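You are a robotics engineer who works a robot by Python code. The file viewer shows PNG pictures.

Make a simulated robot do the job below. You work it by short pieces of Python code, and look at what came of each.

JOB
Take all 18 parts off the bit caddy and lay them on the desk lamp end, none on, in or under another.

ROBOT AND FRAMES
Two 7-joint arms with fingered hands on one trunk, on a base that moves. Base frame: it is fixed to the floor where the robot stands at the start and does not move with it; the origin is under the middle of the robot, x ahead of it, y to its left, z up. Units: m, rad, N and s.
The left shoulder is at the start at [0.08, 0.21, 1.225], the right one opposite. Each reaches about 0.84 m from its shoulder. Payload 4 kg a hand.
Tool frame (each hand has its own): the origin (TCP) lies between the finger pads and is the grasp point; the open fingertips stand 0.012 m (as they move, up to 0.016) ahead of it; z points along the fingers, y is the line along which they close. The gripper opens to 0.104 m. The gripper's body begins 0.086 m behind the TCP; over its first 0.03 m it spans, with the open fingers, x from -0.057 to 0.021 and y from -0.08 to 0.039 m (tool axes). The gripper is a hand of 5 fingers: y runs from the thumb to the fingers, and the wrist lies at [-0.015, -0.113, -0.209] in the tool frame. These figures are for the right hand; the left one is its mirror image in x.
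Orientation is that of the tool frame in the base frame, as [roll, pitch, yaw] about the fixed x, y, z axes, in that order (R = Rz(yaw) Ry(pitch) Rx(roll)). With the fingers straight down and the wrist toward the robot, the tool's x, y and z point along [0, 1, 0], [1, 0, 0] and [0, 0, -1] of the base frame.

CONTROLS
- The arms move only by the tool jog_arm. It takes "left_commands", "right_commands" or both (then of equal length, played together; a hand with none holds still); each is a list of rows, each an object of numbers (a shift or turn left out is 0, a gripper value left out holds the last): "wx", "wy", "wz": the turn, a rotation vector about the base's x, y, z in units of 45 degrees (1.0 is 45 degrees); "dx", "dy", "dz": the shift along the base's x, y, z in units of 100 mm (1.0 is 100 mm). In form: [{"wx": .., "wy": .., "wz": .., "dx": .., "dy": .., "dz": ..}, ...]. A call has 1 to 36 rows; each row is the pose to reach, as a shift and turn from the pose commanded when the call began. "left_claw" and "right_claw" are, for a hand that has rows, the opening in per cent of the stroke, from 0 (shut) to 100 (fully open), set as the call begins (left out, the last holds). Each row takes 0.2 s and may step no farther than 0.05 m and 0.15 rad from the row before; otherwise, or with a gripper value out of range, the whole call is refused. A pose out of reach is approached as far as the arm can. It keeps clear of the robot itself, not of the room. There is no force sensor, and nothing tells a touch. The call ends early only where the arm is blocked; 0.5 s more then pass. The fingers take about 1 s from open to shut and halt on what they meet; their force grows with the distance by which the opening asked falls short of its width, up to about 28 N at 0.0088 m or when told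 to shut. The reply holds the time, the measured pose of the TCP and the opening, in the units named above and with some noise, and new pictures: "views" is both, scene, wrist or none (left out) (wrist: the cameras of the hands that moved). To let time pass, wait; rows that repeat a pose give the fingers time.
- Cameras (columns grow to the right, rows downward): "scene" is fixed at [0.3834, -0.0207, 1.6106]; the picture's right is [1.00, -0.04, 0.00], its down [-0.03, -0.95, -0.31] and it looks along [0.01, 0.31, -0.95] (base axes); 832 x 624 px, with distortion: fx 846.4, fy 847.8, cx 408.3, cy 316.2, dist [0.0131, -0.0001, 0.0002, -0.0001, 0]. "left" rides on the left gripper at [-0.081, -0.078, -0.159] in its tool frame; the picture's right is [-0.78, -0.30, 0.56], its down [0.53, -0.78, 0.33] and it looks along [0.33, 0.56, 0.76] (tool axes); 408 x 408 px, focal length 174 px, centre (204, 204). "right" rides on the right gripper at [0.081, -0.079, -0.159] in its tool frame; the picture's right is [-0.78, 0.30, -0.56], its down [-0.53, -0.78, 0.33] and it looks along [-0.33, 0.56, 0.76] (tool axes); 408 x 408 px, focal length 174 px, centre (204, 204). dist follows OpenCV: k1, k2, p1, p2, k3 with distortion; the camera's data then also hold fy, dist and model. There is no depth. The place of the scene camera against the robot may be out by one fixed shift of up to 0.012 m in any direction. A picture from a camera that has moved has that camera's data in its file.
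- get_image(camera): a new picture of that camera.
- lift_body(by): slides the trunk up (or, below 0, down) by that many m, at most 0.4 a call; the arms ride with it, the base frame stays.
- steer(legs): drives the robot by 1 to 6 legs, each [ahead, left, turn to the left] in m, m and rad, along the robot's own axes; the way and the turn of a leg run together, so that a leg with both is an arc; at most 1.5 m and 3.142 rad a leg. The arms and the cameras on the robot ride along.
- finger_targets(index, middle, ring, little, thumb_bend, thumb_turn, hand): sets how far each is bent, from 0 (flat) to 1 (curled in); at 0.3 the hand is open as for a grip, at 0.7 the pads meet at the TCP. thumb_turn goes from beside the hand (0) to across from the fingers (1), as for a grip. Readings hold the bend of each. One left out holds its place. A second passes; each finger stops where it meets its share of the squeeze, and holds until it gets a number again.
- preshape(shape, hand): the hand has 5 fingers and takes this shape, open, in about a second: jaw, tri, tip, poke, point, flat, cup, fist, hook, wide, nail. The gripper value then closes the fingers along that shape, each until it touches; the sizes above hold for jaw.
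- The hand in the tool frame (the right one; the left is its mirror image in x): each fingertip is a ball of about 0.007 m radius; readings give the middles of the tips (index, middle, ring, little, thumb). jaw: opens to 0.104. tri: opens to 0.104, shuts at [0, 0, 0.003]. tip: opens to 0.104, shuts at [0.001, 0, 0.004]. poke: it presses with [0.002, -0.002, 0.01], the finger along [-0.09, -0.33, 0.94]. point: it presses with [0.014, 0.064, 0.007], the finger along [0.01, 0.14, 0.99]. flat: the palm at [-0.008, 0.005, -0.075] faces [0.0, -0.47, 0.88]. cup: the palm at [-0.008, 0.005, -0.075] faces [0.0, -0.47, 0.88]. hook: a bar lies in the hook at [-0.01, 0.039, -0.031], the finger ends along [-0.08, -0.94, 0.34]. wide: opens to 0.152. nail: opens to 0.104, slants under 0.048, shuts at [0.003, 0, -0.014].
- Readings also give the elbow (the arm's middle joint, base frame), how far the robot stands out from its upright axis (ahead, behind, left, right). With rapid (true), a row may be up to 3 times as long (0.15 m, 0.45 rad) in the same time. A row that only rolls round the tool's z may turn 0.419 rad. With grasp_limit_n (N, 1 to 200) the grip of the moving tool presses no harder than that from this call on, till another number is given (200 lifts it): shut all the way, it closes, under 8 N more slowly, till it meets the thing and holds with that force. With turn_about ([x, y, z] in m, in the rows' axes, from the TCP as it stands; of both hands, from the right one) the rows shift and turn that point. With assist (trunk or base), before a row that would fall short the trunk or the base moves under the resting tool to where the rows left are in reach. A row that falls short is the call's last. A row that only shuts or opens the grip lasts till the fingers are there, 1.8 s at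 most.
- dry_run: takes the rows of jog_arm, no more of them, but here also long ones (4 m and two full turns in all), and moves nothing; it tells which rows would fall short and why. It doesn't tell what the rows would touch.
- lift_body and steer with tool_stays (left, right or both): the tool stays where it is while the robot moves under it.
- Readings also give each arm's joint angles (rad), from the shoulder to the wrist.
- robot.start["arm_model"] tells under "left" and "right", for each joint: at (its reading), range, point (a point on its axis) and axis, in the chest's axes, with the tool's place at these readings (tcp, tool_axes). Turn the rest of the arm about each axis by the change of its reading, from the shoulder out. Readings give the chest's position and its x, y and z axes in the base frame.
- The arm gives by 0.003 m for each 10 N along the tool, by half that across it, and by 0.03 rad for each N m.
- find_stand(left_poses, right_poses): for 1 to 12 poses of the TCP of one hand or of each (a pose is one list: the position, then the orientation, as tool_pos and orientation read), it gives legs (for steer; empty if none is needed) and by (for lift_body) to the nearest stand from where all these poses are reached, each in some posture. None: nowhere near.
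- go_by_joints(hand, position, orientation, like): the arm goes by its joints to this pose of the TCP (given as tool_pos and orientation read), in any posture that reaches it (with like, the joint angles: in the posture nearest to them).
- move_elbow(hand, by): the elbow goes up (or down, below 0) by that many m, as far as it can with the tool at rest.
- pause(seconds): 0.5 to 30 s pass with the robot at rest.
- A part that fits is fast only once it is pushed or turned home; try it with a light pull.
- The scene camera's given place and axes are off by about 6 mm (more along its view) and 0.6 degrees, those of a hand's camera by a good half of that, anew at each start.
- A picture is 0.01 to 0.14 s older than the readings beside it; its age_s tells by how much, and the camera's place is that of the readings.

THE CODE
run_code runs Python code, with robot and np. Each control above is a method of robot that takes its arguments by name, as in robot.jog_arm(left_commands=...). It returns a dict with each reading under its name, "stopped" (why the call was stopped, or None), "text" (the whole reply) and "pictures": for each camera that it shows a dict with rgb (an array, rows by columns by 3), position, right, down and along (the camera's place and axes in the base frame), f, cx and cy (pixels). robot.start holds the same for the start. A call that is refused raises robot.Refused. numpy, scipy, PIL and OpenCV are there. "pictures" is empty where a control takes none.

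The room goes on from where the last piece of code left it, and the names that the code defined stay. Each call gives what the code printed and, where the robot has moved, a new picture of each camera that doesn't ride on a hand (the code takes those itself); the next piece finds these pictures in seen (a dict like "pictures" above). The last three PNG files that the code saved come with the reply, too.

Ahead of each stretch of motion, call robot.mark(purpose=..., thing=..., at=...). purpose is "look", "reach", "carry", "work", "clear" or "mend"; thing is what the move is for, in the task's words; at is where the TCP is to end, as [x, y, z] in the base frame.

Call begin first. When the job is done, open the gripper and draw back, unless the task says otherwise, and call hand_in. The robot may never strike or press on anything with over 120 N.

Request:
begin()

```text
The code runs in /workdir/runs/start0.
clock: 0.0
left_tool_pos: [0.3618, 0.2771, 0.9827]
left_orientation: [-3.14, 0.001, 1.572]
left_width: 0.1038
left_shape: jaw
left_bend: [0.3, 0.3, 0.3, 0.3, 0.3, 0.97]
left_fingertips: [[-0.0061, 0.0582, 0.0034], [0.0113, 0.0584, 0.0031], [0.0277, 0.0601, -0.0001], [0.043, 0.0575, -0.019], [0.0, -0.059, 0.0016]]
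left_joint angles: [0.279, 0.215, 0.18, 2.374, 0.258, -1.983, -0.29]
left_elbow: [0.1246, 0.217, 0.9261]
right_tool_pos: [0.4912, 0.0215, 0.963]
right_orientation: [-3.139, 0.002, 1.571]
right_width: 0.1037
right_shape: jaw
right_bend: [0.3, 0.3, 0.3, 0.3, 0.3, 0.97]
right_fingertips: [[0.0053, 0.0578, 0.0034], [-0.011, 0.0592, 0.0042], [-0.0284, 0.0588, 0.0], [-0.0427, 0.0576, -0.0193], [0.0001, -0.0593, 0.0021]]
right_joint angles: [-0.449, 0.595, -0.243, 1.688, -0.262, -1.744, 0.571]
right_elbow: [0.2172, -0.1501, 0.9659]
trunk travel left (down, up): [-0.6, 0.24]
robot x, y, heading: [0.0032, -0.0008, -0.001]
stands out: [0.566, 0.27, 0.338, 0.295]
chest position: [0.003, 0.0006, 1.2259]
chest axes: [[1.0, 0.0, -0.002], [0.0, 1.0, -0.0007], [0.002, 0.0007, 1.0]]
at 0 s; pictures: scene
```

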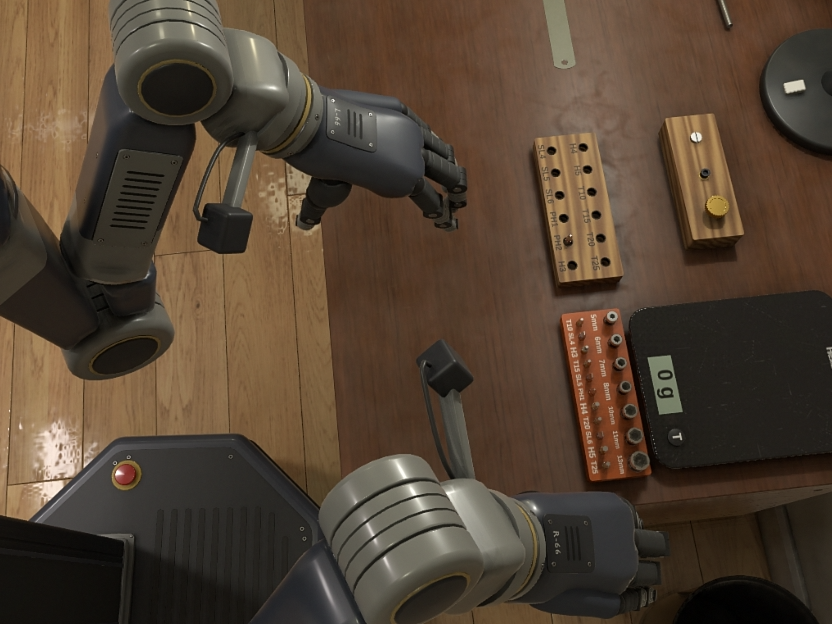

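```python
from PIL import Image
import json
print(robot.start.keys())
print(robot.start['arm_model'])
for c in ['scene','left','right']:
    r=robot.get_image(camera=c)
    p=r['pictures'][c]
    print(c,{k:v for k,v in p.items() if k!='rgb'})
    im=Image.fromarray(p['rgb'])
    if c=='scene':
        S0=p
        im.save('scene0.png')
        im.crop((530,280,700,500)).resize((1020,1320),Image.LANCZOS).save('a_scene.png')
    else:
        im.resize((1020,1020),Image.LANCZOS).save('a_'+c+'.png')
print(r['text'])
```

```text
dict_keys(['stopped', 'text', 'clock', 'left_tool_pos', 'left_orientation', 'left_width', 'left_shape', 'left_bend', 'left_fingertips', 'left_joint angles', 'left_elbow', 'right_tool_pos', 'right_orientation', 'right_width', 'right_shape', 'right_bend', 'right_fingertips', 'right_joint angles', 'right_elbow', 'trunk travel left (down, up)', 'robot x, y, heading', 'stands out', 'chest position', 'chest axes', 'pictures', 'arm_model'])
{'left': {'at': [0.27978, 0.21398, 0.18012, 2.37435, 0.25883, -1.982, -0.28938], 'range': [[-1.8675, 1.8675], [-1.15192, 2.16421], [-2.56563, 2.56563], [0.03491, 2.56563], [-2.86234, 2.86234], [-2.00713, 2.00713], [-3.00197, 3.00197]], 'point': [[0.0774, 0.2091, 0.0704], [0.0775, 0.2091, 0.0004], [0.0961, 0.2145, -0.0875], [0.1219, 0.2182, -0.2968], [0.1504, 0.2361, -0.2048], [0.244, 0.2893, -0.0315], [0.2863, 0.2894, -0.0873]], 'axis': [[-0.002, -0.0007, 1.0], [0.2761, -0.9611, -0.0001], [-0.206, -0.0593, 0.9768], [0.4398, -0.8973, 0.0383], [-0.4585, -0.261, -0.8495], [0.2274, -0.9585, 0.1717], [-0.6041, -0.0006, 0.7969]], 'slides': [False, False, False, False, False, False, False], 'tcp': [0.3581, 0.2745, -0.2404], 'tool_axes': [[0.0, 1.0, 0.0008], [1.0, 0.0, 0.0029], [0.0029, 0.0008, -1.0]]}, 'right': {'at': [-0.44872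, 0.59463, -0.24208, 1.68808, -0.26145, -1.74428, 0.57072], 'range': [[-1.8675, 1.8675], [-1.15192, 2.16421], [-2.56563, 2.56563], [0.03491, 2.56563], [-2.86234, 2.86234], [-2.00713, 2.00713], [-3.00197, 3.00197]], 'point': [[0.0774, -0.2109, 0.0701], [0.0775, -0.2109, 0.0001], [0.1231, -0.189, -0.0743], [0.217, -0.1491, -0.259], [0.2589, -0.1042, -0.1825], [0.3724, 0.0044, -0.0523], [0.4146, 0.0044, -0.1081]], 'axis': [[0.002, 0.0007, -1.0], [0.4339, -0.901, 0.0002], [0.5063, 0.2436, -0.8272], [0.5999, -0.7886, 0.1349], [0.556, 0.5322, 0.6384], [0.4308, -0.8414, 0.3262], [0.6042, 0.0004, -0.7969]], 'slides': [False, False, False, False, False, False, False], 'tcp': [0.4864, 0.0195, -0.2612], 'tool_axes': [[-0.0004, 1.0, 0.0003], [1.0, 0.0004, 0.003], [0.003, 0.0003, -1.0]]}}
scene {'position': array([ 0.3834, -0.0207,  1.6106]), 'right': array([ 0.9994, -0.0359,  0.    ]), 'down': array([-0.0342, -0.9496, -0.3116]), 'along': array([ 0.0112,  0.3114, -0.9502]), 'f': 846.4, 'cx': 408.3, 'cy': 316.2, 'fy': 847.8, 'dist': array([ 0.0131, -0.0001,  0.0002, -0.0001,  0.    ]), 'model': 'radial', 'age_s': 0.084}
left {'position': array([0.2839, 0.1943, 1.1406]), 'right': array([-0.2975, -0.7759, -0.5563]), 'down': array([-0.776 ,  0.536 , -0.3325]), 'along': array([ 0.5562,  0.3328, -0.7616]), 'f': 174.0, 'cx': 204.0, 'cy': 204.0, 'age_s': 0.03}
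right {'position': array([0.4117, 0.1023, 1.122 ]), 'right': array([ 0.2967, -0.7757,  0.5569]), 'down': array([-0.7776, -0.5348, -0.3308]), 'along': array([ 0.5544, -0.3349, -0.7619]), 'f': 174.0, 'cx': 204.0, 'cy': 204.0, 'age_s': 0.044}
taken
at 0 s; pictures: a_scene.png, a_left.png, a_right.png
```

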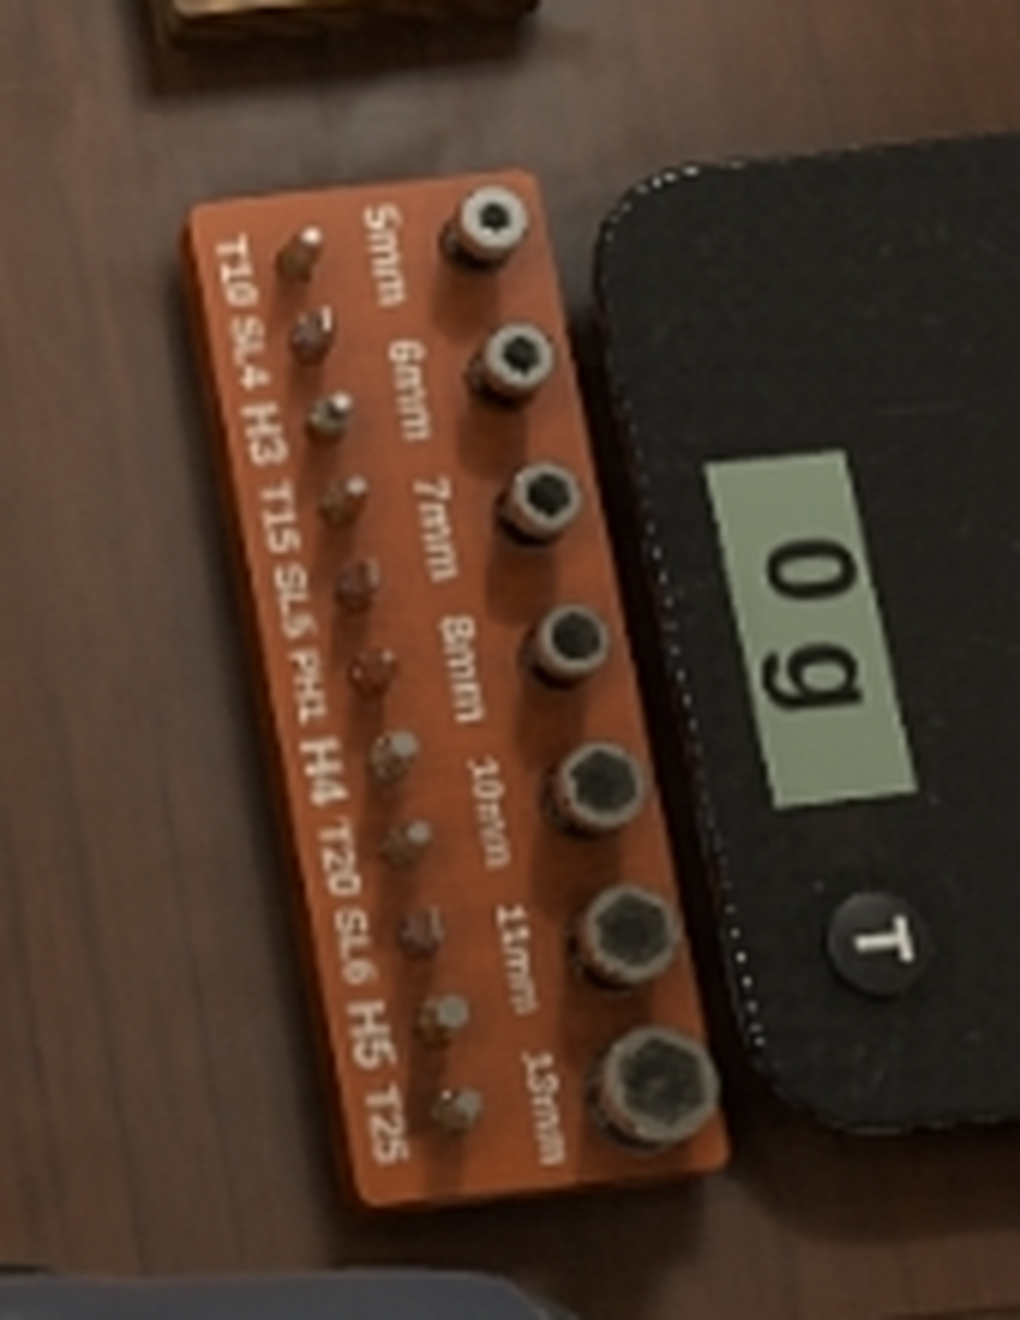

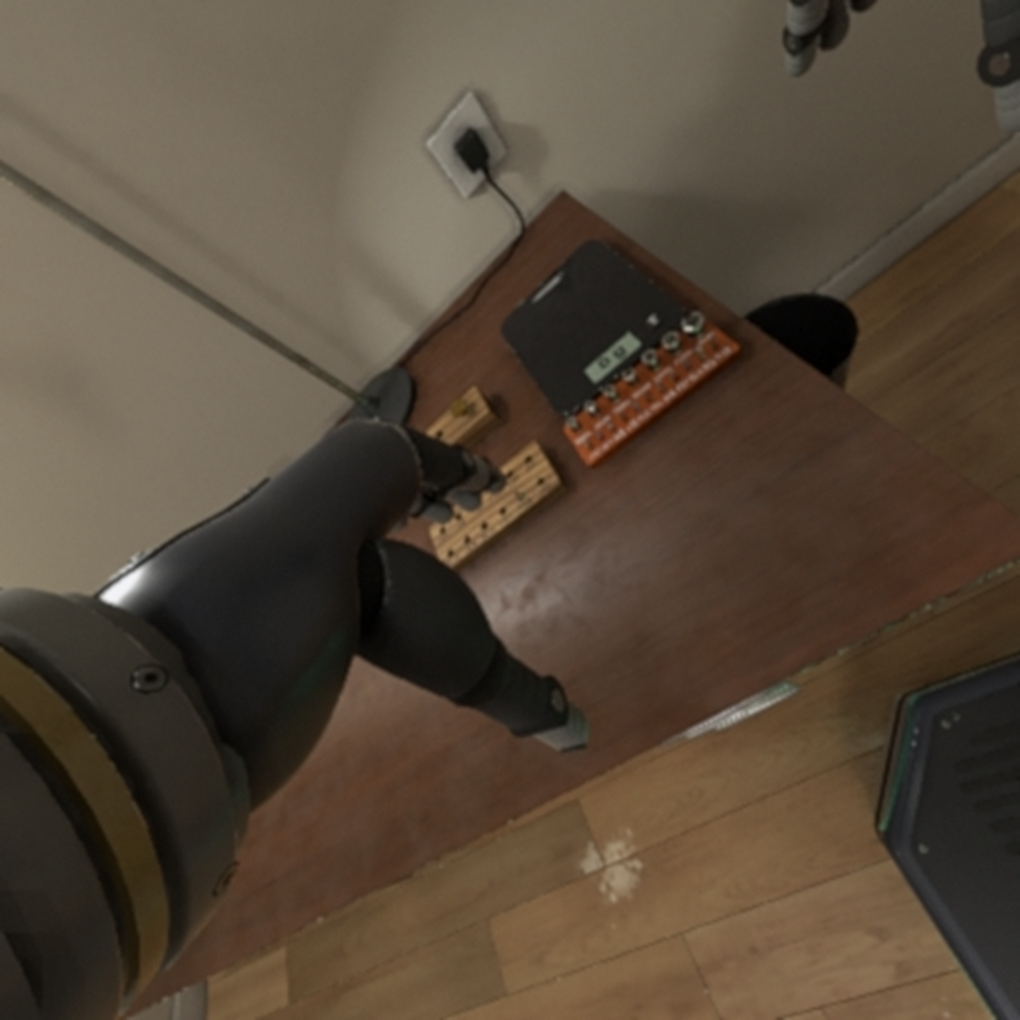

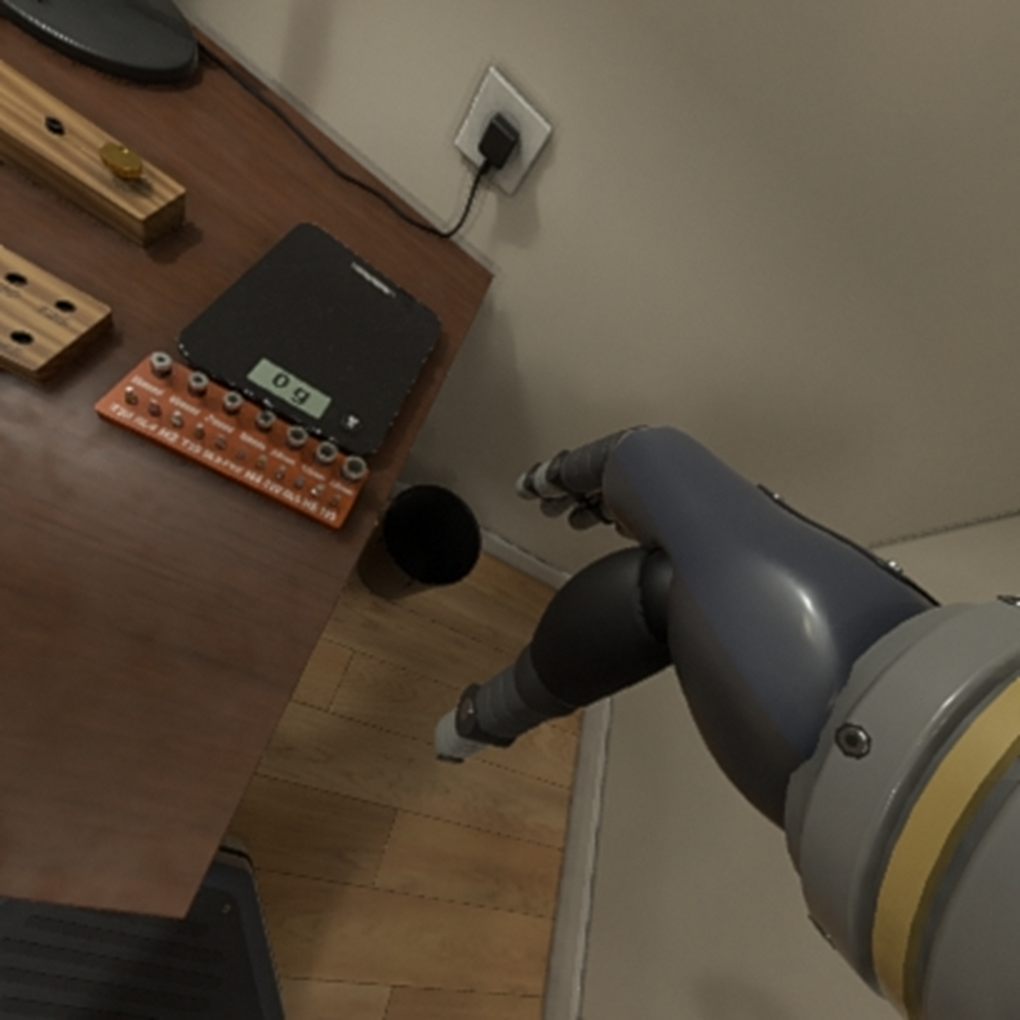

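```python
import cv2
def cam(c):
    return robot.get_image(camera=c)['pictures'][c]
def ray(p,u,v):
    if 'dist' in p and p.get('dist') is not None:
        K=np.array([[p['f'],0,p['cx']],[0,p.get('fy',p['f']),p['cy']],[0,0,1]])
        x,y=cv2.undistortPoints(np.array([[[u,v]]],float),K,np.array(p['dist']))[0,0]
    else:
        x,y=(u-p['cx'])/p['f'],(v-p['cy'])/p['f']
    d=x*np.array(p['right'])+y*np.array(p['down'])+np.array(p['along'])
    return np.array(p['position']),d/np.linalg.norm(d)
def proj(p,X):
    X=np.atleast_2d(np.array(X,float))-p['position']
    x=X@p['right'];y=X@p['down'];z=X@p['along']
    x=x/z;y=y/z
    if p.get('dist') is not None:
        k1,k2,p1,p2,k3=p['dist'];r2=x*x+y*y
        s=1+k1*r2+k2*r2**2+k3*r2**3
        x,y=x*s+2*p1*x*y+p2*(r2+2*x*x),y*s+p1*(r2+2*y*y)+2*p2*x*y
    return np.stack([p['cx']+p['f']*x,p['cy']+p.get('fy',p['f'])*y],-1).squeeze()
def onz(p,u,v,z):
    o,d=ray(p,u,v);return o+d*(z-o[2])/d[2]
def tri(obs):
    A=np.zeros((3,3));b=np.zeros(3);rs=[]
    for p,u,v in obs:
        o,d=ray(p,u,v);M=np.eye(3)-np.outer(d,d);A+=M;b+=M@o;rs.append((o,M))
    X=np.linalg.solve(A,b)
    return X,[round(float(np.linalg.norm(M@(X-o))),4) for o,M in rs]
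def crop(p,box,s,name,grid=True,pts=None):
    from PIL import ImageDraw
    im=Image.fromarray(p['rgb']).crop(box)
    im=im.resize((im.width*s,im.height*s),Image.BICUBIC)
    d=ImageDraw.Draw(im)
    if grid:
        st=10 if s>=5 else (20 if s>=3 else 50)
        for u in range((box[0]//st+1)*st,box[2],st):
            X=(u-box[0]+.5)*s;d.line([(X,0),(X,8)],fill=(255,255,0));d.text((X+2,8),str(u),fill=(255,255,0))
        for v in range((box[1]//st+1)*st,box[3],st):
            Y=(v-box[1]+.5)*s;d.line([(0,Y),(8,Y)],fill=(255,255,0));d.text((10,Y-4),str(v),fill=(255,255,0))
    if pts is not None:
        for u,v in np.atleast_2d(pts):
            X=(u-box[0]+.5)*s;Y=(v-box[1]+.5)*s
            d.line([(X-4,Y),(X+4,Y)],fill=(0,255,0));d.line([(X,Y-4),(X,Y+4)],fill=(0,255,0))
    im.save(name)
def avgcam(c,n=6):
    ps=[cam(c) for i in range(n)]
    p=dict(ps[0]);p['rgb']=np.mean([q['rgb'].astype(float) for q in ps],0).round().astype(np.uint8)
    for k in ['position','right','down','along']:
        p[k]=np.mean([q[k] for q in ps],0)
    return p
S0=avgcam('scene');L0=avgcam('left');R0=avgcam('right')
crop(S0,(540,290,680,500),6,'s.png')
crop(R0,(20,110,180,230),8,'r.png')
crop(L0,(200,100,320,200),10,'l.png')
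```

```text
at 0 s; pictures: s.png, r.png, l.png
```

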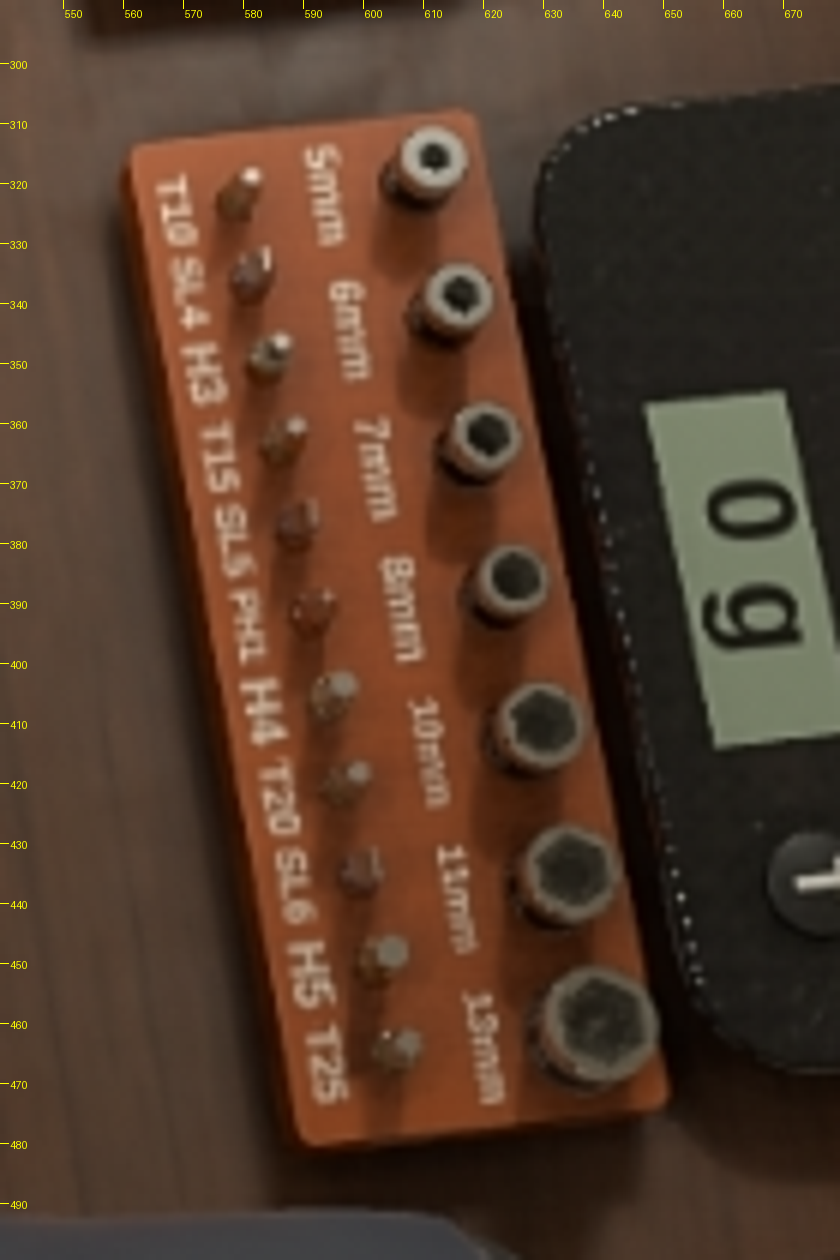

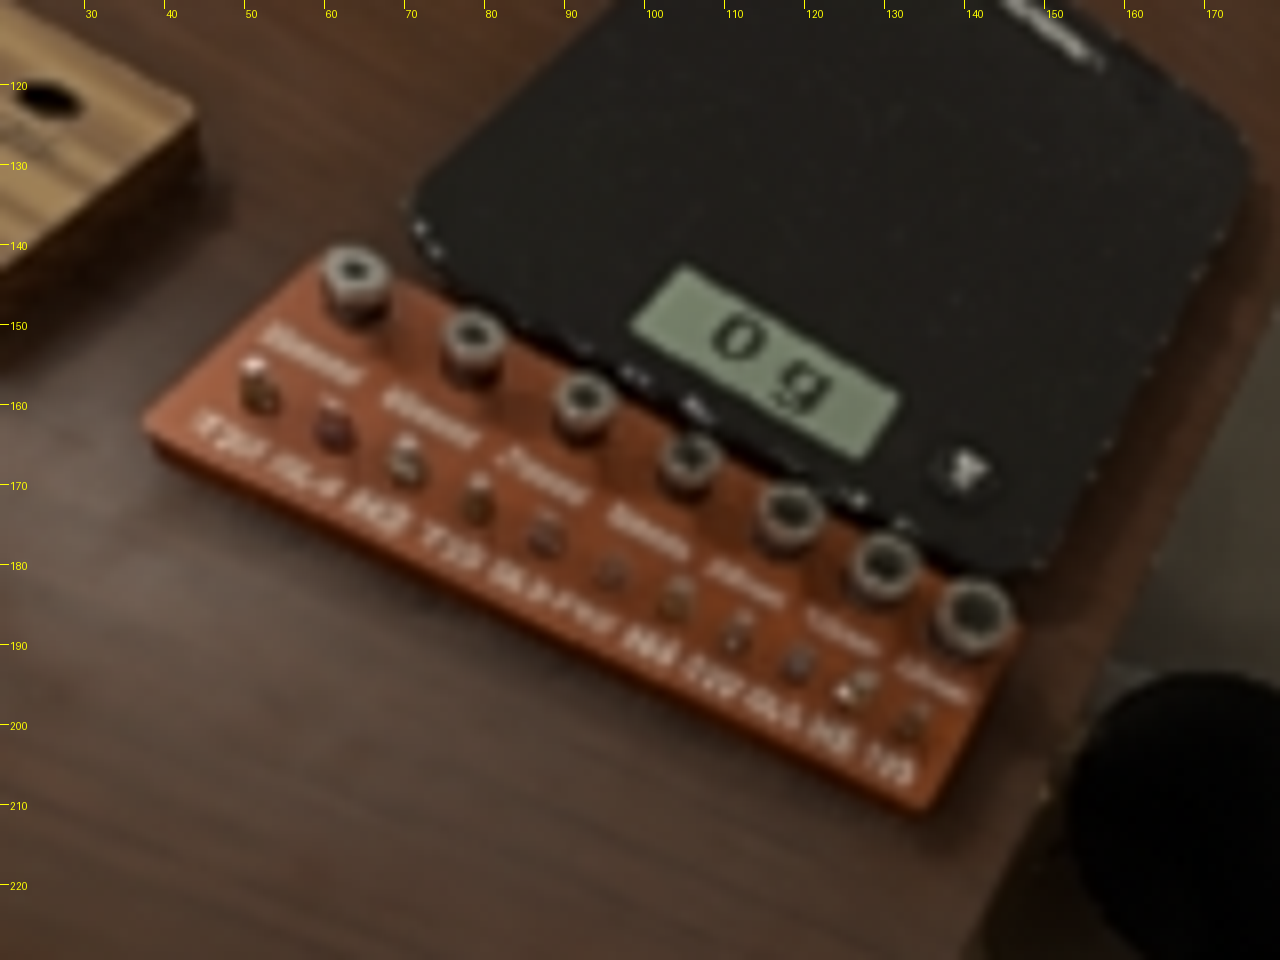

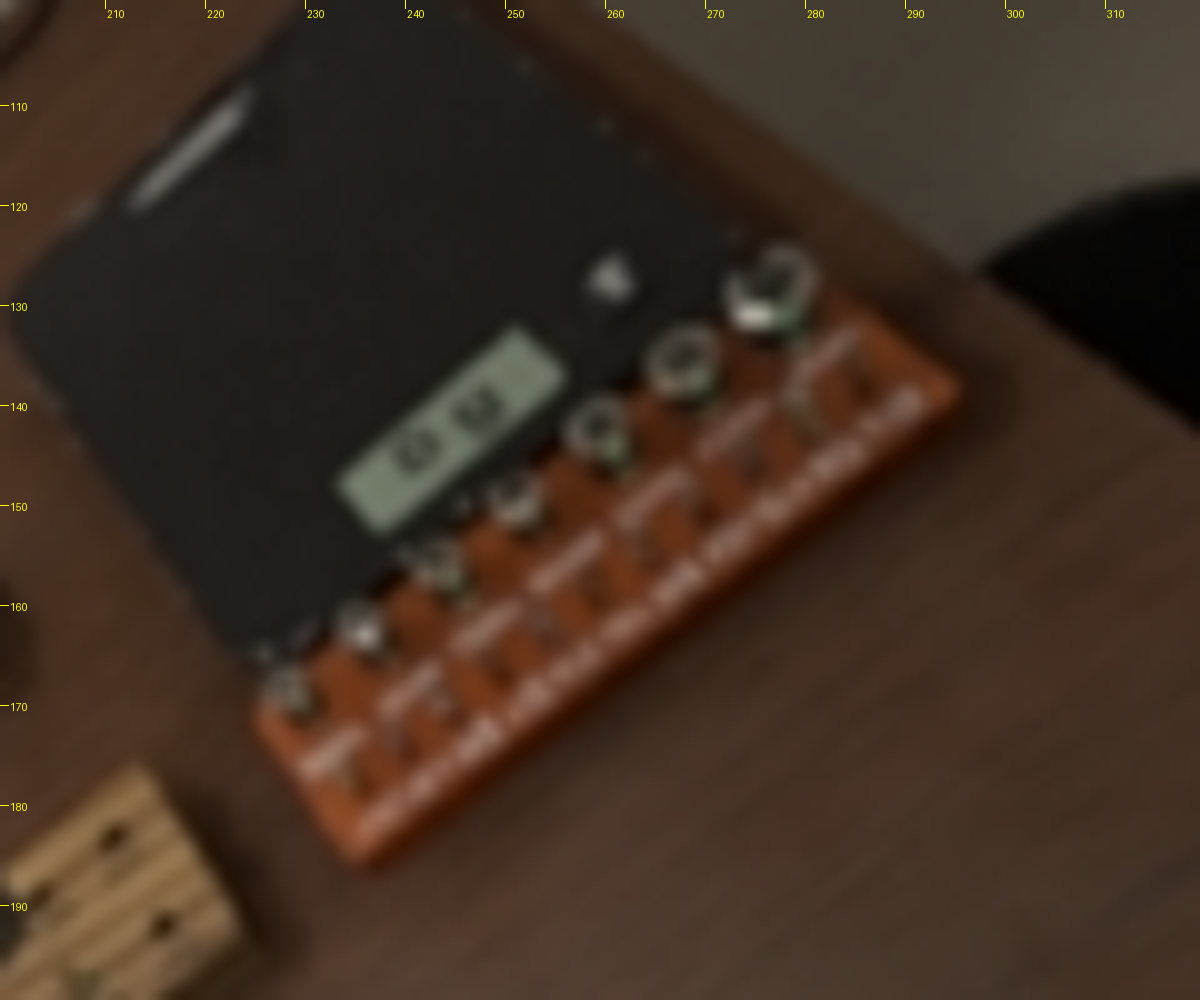

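```python
def cv(off,s,pts): return [(off[0]+x/s-.5,off[1]+y/s-.5) for x,y in pts]
sS=cv((540,290),6,[(435,157),(460,294),(487,435),(514,576),(541,724),(574,871),(601,1021)])
sR=cv((20,110),8,[(355,270),(473,334),(585,398),(690,458),(792,511),(886,563),(975,612)])
sL=cv((200,100),10,[(283,687),(358,625),(433,560),(512,495),(597,425),(683,355),(771,280)])
np.set_printoptions(precision=4,suppress=True,linewidth=150)
for a,b,c in zip(sS,sR,sL):
    print(tri([(S0,*a),(R0,*b),(L0,*c)]),tri([(R0,*b),(L0,*c)]),tri([(S0,*a),(R0,*b)])[0])
print('corners')
cS=cv((540,290),6,[(128,148),(470,108),(305,1148)])
cR=cv((20,110),8,[(138,420),(325,248),(928,815)])
cL=cv((200,100),10,[(358,868),(248,715),(965,385)])
for a,b,c in zip(cS,cR,cL):
    print(tri([(S0,*a),(R0,*b),(L0,*c)]),tri([(R0,*b),(L0,*c)]),tri([(S0,*a),(R0,*b)])[0])
print('display')
dS=cv((540,290),6,[(643,403),(783,390),(716,749)])
dR=cv((20,110),8,[(628,326),(684,263),(861,462)])
dL=cv((200,100),10,[(381,538),(335,486),(569,376)])
for a,b,c in zip(dS,dR,dL):
    print(tri([(S0,*a),(R0,*b),(L0,*c)]),tri([(R0,*b),(L0,*c)]),tri([(S0,*a),(R0,*b)])[0])
print('desk corner',tri([(R0,493/2.5,275/2.5),(L0,564/2.5,191/2.5)]))
Image.fromarray(S0['rgb']).resize((1664,1248),Image.BICUBIC).save('s.png')
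crop(L0,(0,0,408,408),3,'l.png')
```

```text
(array([0.6013, 0.2493, 0.7766]), [0.0047, 0.0055, 0.0015]) (array([0.5892, 0.2466, 0.7919]), [0.0007, 0.0007]) [0.6071 0.2554 0.7599]
(array([0.6031, 0.2243, 0.7768]), [0.0043, 0.0054, 0.0016]) (array([0.5907, 0.2224, 0.7925]), [0.0005, 0.0005]) [0.6102 0.2307 0.757 ]
(array([0.6051, 0.1992, 0.7767]), [0.0041, 0.0055, 0.0021]) (array([0.5919, 0.1982, 0.7937]), [0.001, 0.001]) [0.6143 0.2061 0.7511]
(array([0.6071, 0.1744, 0.7761]), [0.0037, 0.0054, 0.0024]) (array([0.5931, 0.1742, 0.7941]), [0.0012, 0.0012]) [0.6176 0.1808 0.747 ]
(array([0.6089, 0.1488, 0.7766]), [0.0034, 0.0051, 0.0023]) (array([0.5949, 0.1498, 0.7947]), [0.0007, 0.0007]) [0.6187 0.1536 0.7499]
(array([0.6116, 0.1238, 0.7754]), [0.0031, 0.0052, 0.0025]) (array([0.5961, 0.126 , 0.7953]), [0.0004, 0.0004]) [0.6218 0.1277 0.7479]
(array([0.6128, 0.0988, 0.7767]), [0.0029, 0.0053, 0.0026]) (array([0.5965, 0.1024, 0.7977]), [0.0003, 0.0003]) [0.6226 0.1013 0.7504]
corners
(array([0.5513, 0.2586, 0.7596]), [0.0053, 0.0057, 0.0005]) (array([0.5419, 0.2561, 0.7741]), [0.0005, 0.0005]) [0.5538 0.2622 0.7506]
(array([0.6114, 0.263 , 0.7628]), [0.0055, 0.0068, 0.0026]) (array([0.5965, 0.259 , 0.7816]), [0.0019, 0.0019]) [0.6197 0.2718 0.7386]
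(array([0.5645, 0.081 , 0.7605]), [0.0035, 0.0058, 0.0025]) (array([0.5506, 0.0852, 0.7819]), [0.001, 0.001]) [0.5743 0.0827 0.7253]
display
(array([0.637 , 0.2079, 0.7619]), [0.004, 0.0053, 0.0018]) (array([0.6227, 0.2066, 0.7793]), [0.0004, 0.0004]) [0.6447 0.2134 0.7428]
(array([0.6616, 0.2094, 0.7639]), [0.0042, 0.0046, 0.0023]) (array([0.6485, 0.2087, 0.7789]), [0.0011, 0.0011]) [0.6674 0.213  0.7497]
(array([0.6413, 0.1454, 0.7632]), [0.003, 0.0053, 0.0025]) (array([0.6241, 0.1463, 0.7837]), [0.0006, 0.0006]) [0.6517 0.1501 0.7378]
desk corner (array([0.9853, 0.0932, 0.7621]), [0.0004, 0.0004])
at 0 s; pictures: s.png, l.png
```

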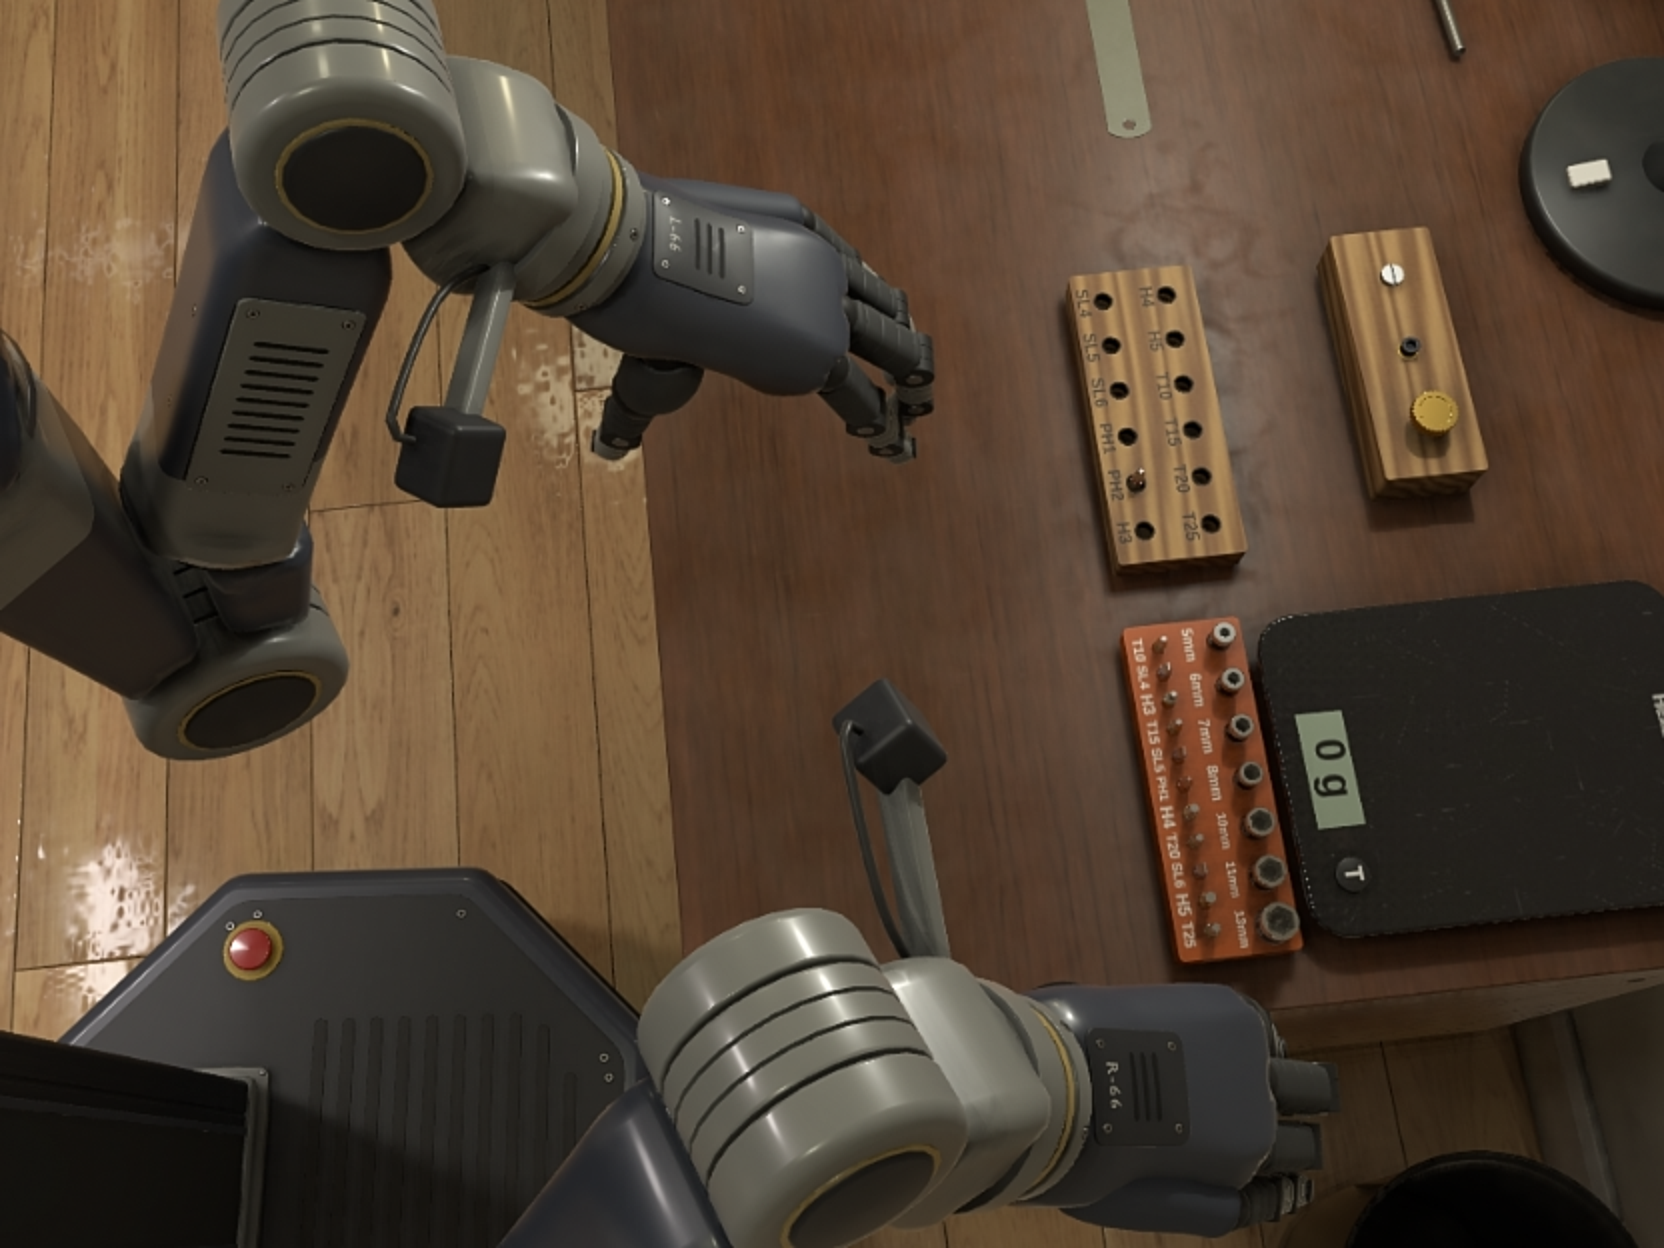

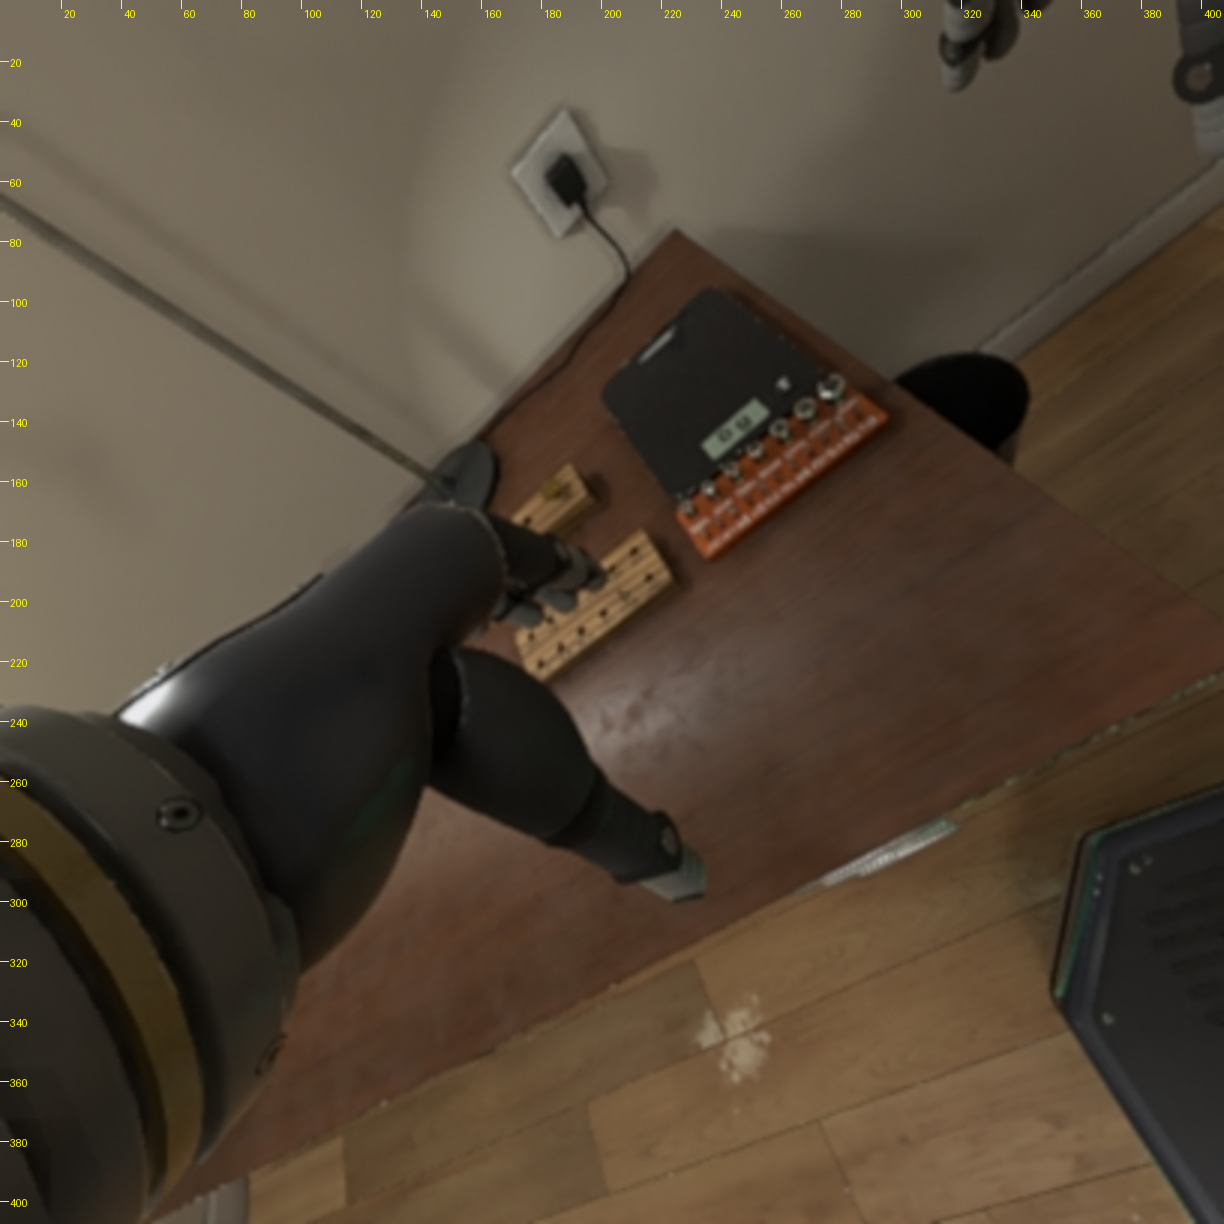

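```python
for uv in [(48,405),(128,367),(270,295),(407,223),(225,76),(330,148),(407,203),(165,140),(130,175)]:
    print(uv,onz(L0,*uv,0.755))
for uv in [(303,0),(342,470),(630,506),(831,484),(831,82),(560,60),(560,288),(535,138),(597,133),(622,278)]:
    print('S',uv,onz(S0,*uv,0.755))
print(onz(R0,186/2.5,918/2.5,0.755))
crop(R0,(150,150,300,320),7,'r.png')
crop(L0,(150,160,260,320),7,'l.png')
crop(S0,(280,120,480,250),6,'s.png')
```

```text
(48, 405) [0.2401 1.1763 0.755 ]
(128, 367) [0.2649 0.7396 0.755 ]
(270, 295) [0.2965 0.3015 0.755 ]
(407, 223) [0.317  0.0574 0.755 ]
(225, 76) [1.0042 0.0919 0.755 ]
(330, 148) [0.4992 0.0479 0.755 ]
(407, 203) [0.3424 0.0368 0.755 ]
(165, 140) [0.9645 0.4263 0.755 ]
(130, 175) [0.9507 0.6652 0.755 ]
S (303, 0) [0.2807 0.6659 0.755 ]
S (342, 470) [0.3212 0.1    0.755 ]
S (630, 506) [0.6057 0.0546 0.755 ]
S (831, 484) [0.8078 0.0692 0.755 ]
S (831, 82) [0.8959 0.5285 0.755 ]
S (560, 60) [0.5837 0.5705 0.755 ]
S (560, 288) [0.5576 0.2857 0.755 ]
S (535, 138) [0.5457 0.4681 0.755 ]
S (597, 133) [0.6171 0.4719 0.755 ]
S (622, 278) [0.6255 0.2947 0.755 ]
[0.314  0.0384 0.755 ]
at 0 s; pictures: r.png, l.png, s.png
```

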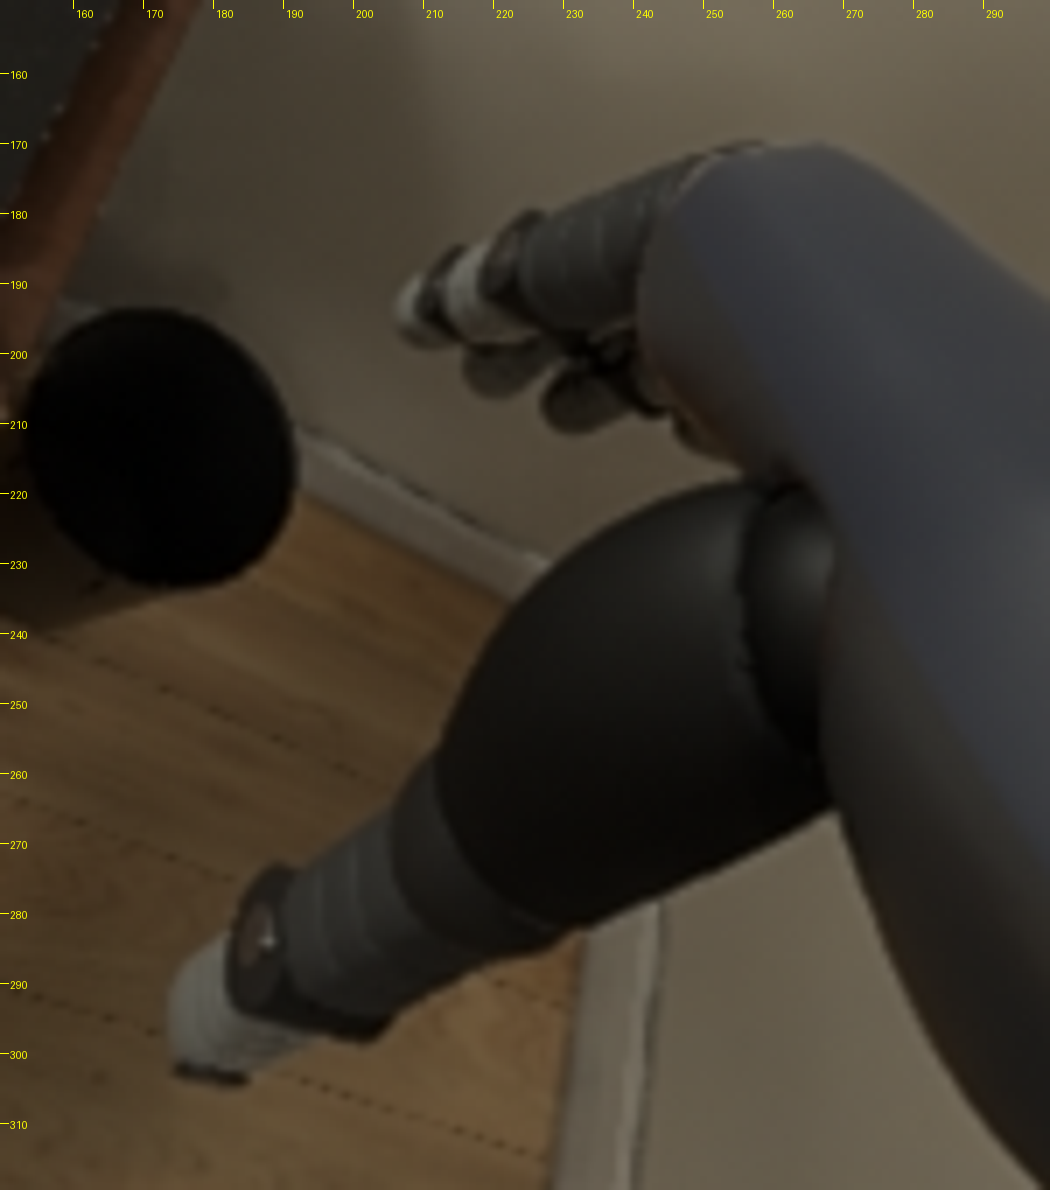

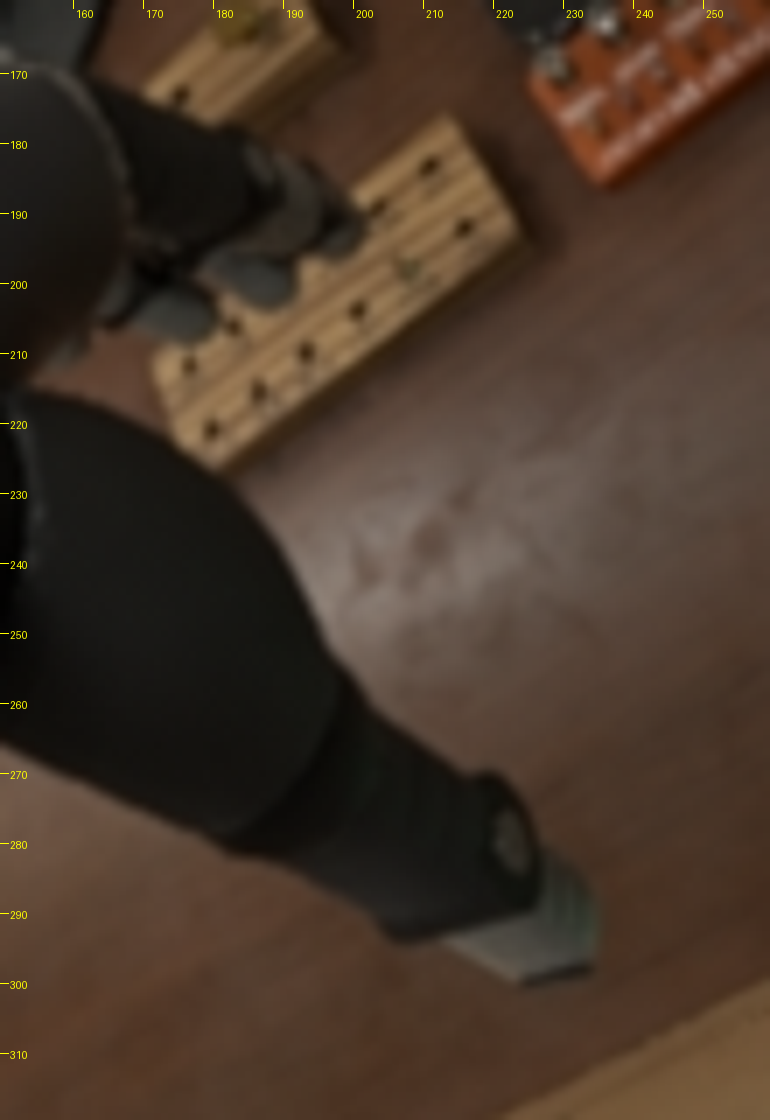

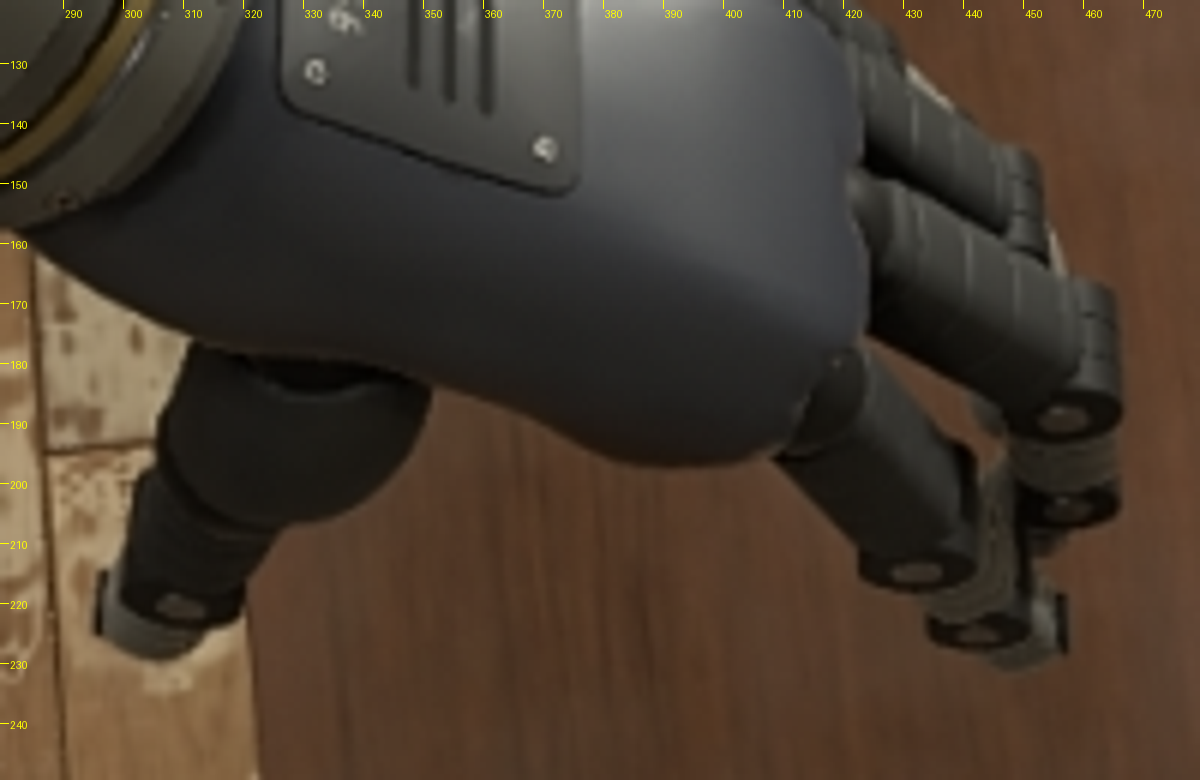

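```python
from scipy.spatial.transform import Rotation as Rot
robot.mark(purpose='reach',thing='5mm socket on the bit caddy',at=[0.595,0.248,0.79])
r=robot.preshape(shape='tip',hand='left')
print(r['text'])
L1=avgcam('left');S1=avgcam('scene')
crop(L1,(100,120,300,340),5,'l.png')
crop(S1,(280,120,480,250),6,'s.png')
```

```text
clock: 0.9
left_tool_pos: [0.3617, 0.2768, 0.9831]
left_orientation: [-3.14, 0.002, 1.572]
left_width: 0.1032
left_shape: tip
left_bend: [0.31, 0.9, 0.92, 0.92, 0.3, 0.97]
left_fingertips: [[-0.0015, 0.0579, 0.0035], [0.0089, -0.0037, -0.0411], [0.0251, -0.0079, -0.0496], [0.0368, -0.0082, -0.0557], [0.0, -0.059, 0.0016]]
left_joint angles: [0.279, 0.216, 0.18, 2.374, 0.258, -1.986, -0.288]
left_elbow: [0.1246, 0.217, 0.9261]
right_tool_pos: [0.4912, 0.0213, 0.9635]
right_orientation: [-3.139, 0.002, 1.571]
right_width: 0.1037
right_shape: jaw
right_bend: [0.3, 0.3, 0.3, 0.3, 0.3, 0.97]
right_fingertips: [[0.0053, 0.0578, 0.0034], [-0.011, 0.0592, 0.0042], [-0.0284, 0.0588, 0.0], [-0.0427, 0.0576, -0.0193], [0.0001, -0.0593, 0.0021]]
right_joint angles: [-0.449, 0.597, -0.243, 1.688, -0.26, -1.747, 0.569]
right_elbow: [0.2172, -0.1501, 0.9659]
trunk travel left (down, up): [-0.6, 0.24]
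robot x, y, heading: [0.0032, -0.0008, -0.001]
stands out: [0.566, 0.27, 0.338, 0.295]
chest position: [0.0029, 0.0006, 1.2259]
chest axes: [[1.0, 0.0, -0.002], [0.0, 1.0, -0.0007], [0.002, 0.0007, 1.0]]
at 1 s; pictures: scene, l.png, s.png
```

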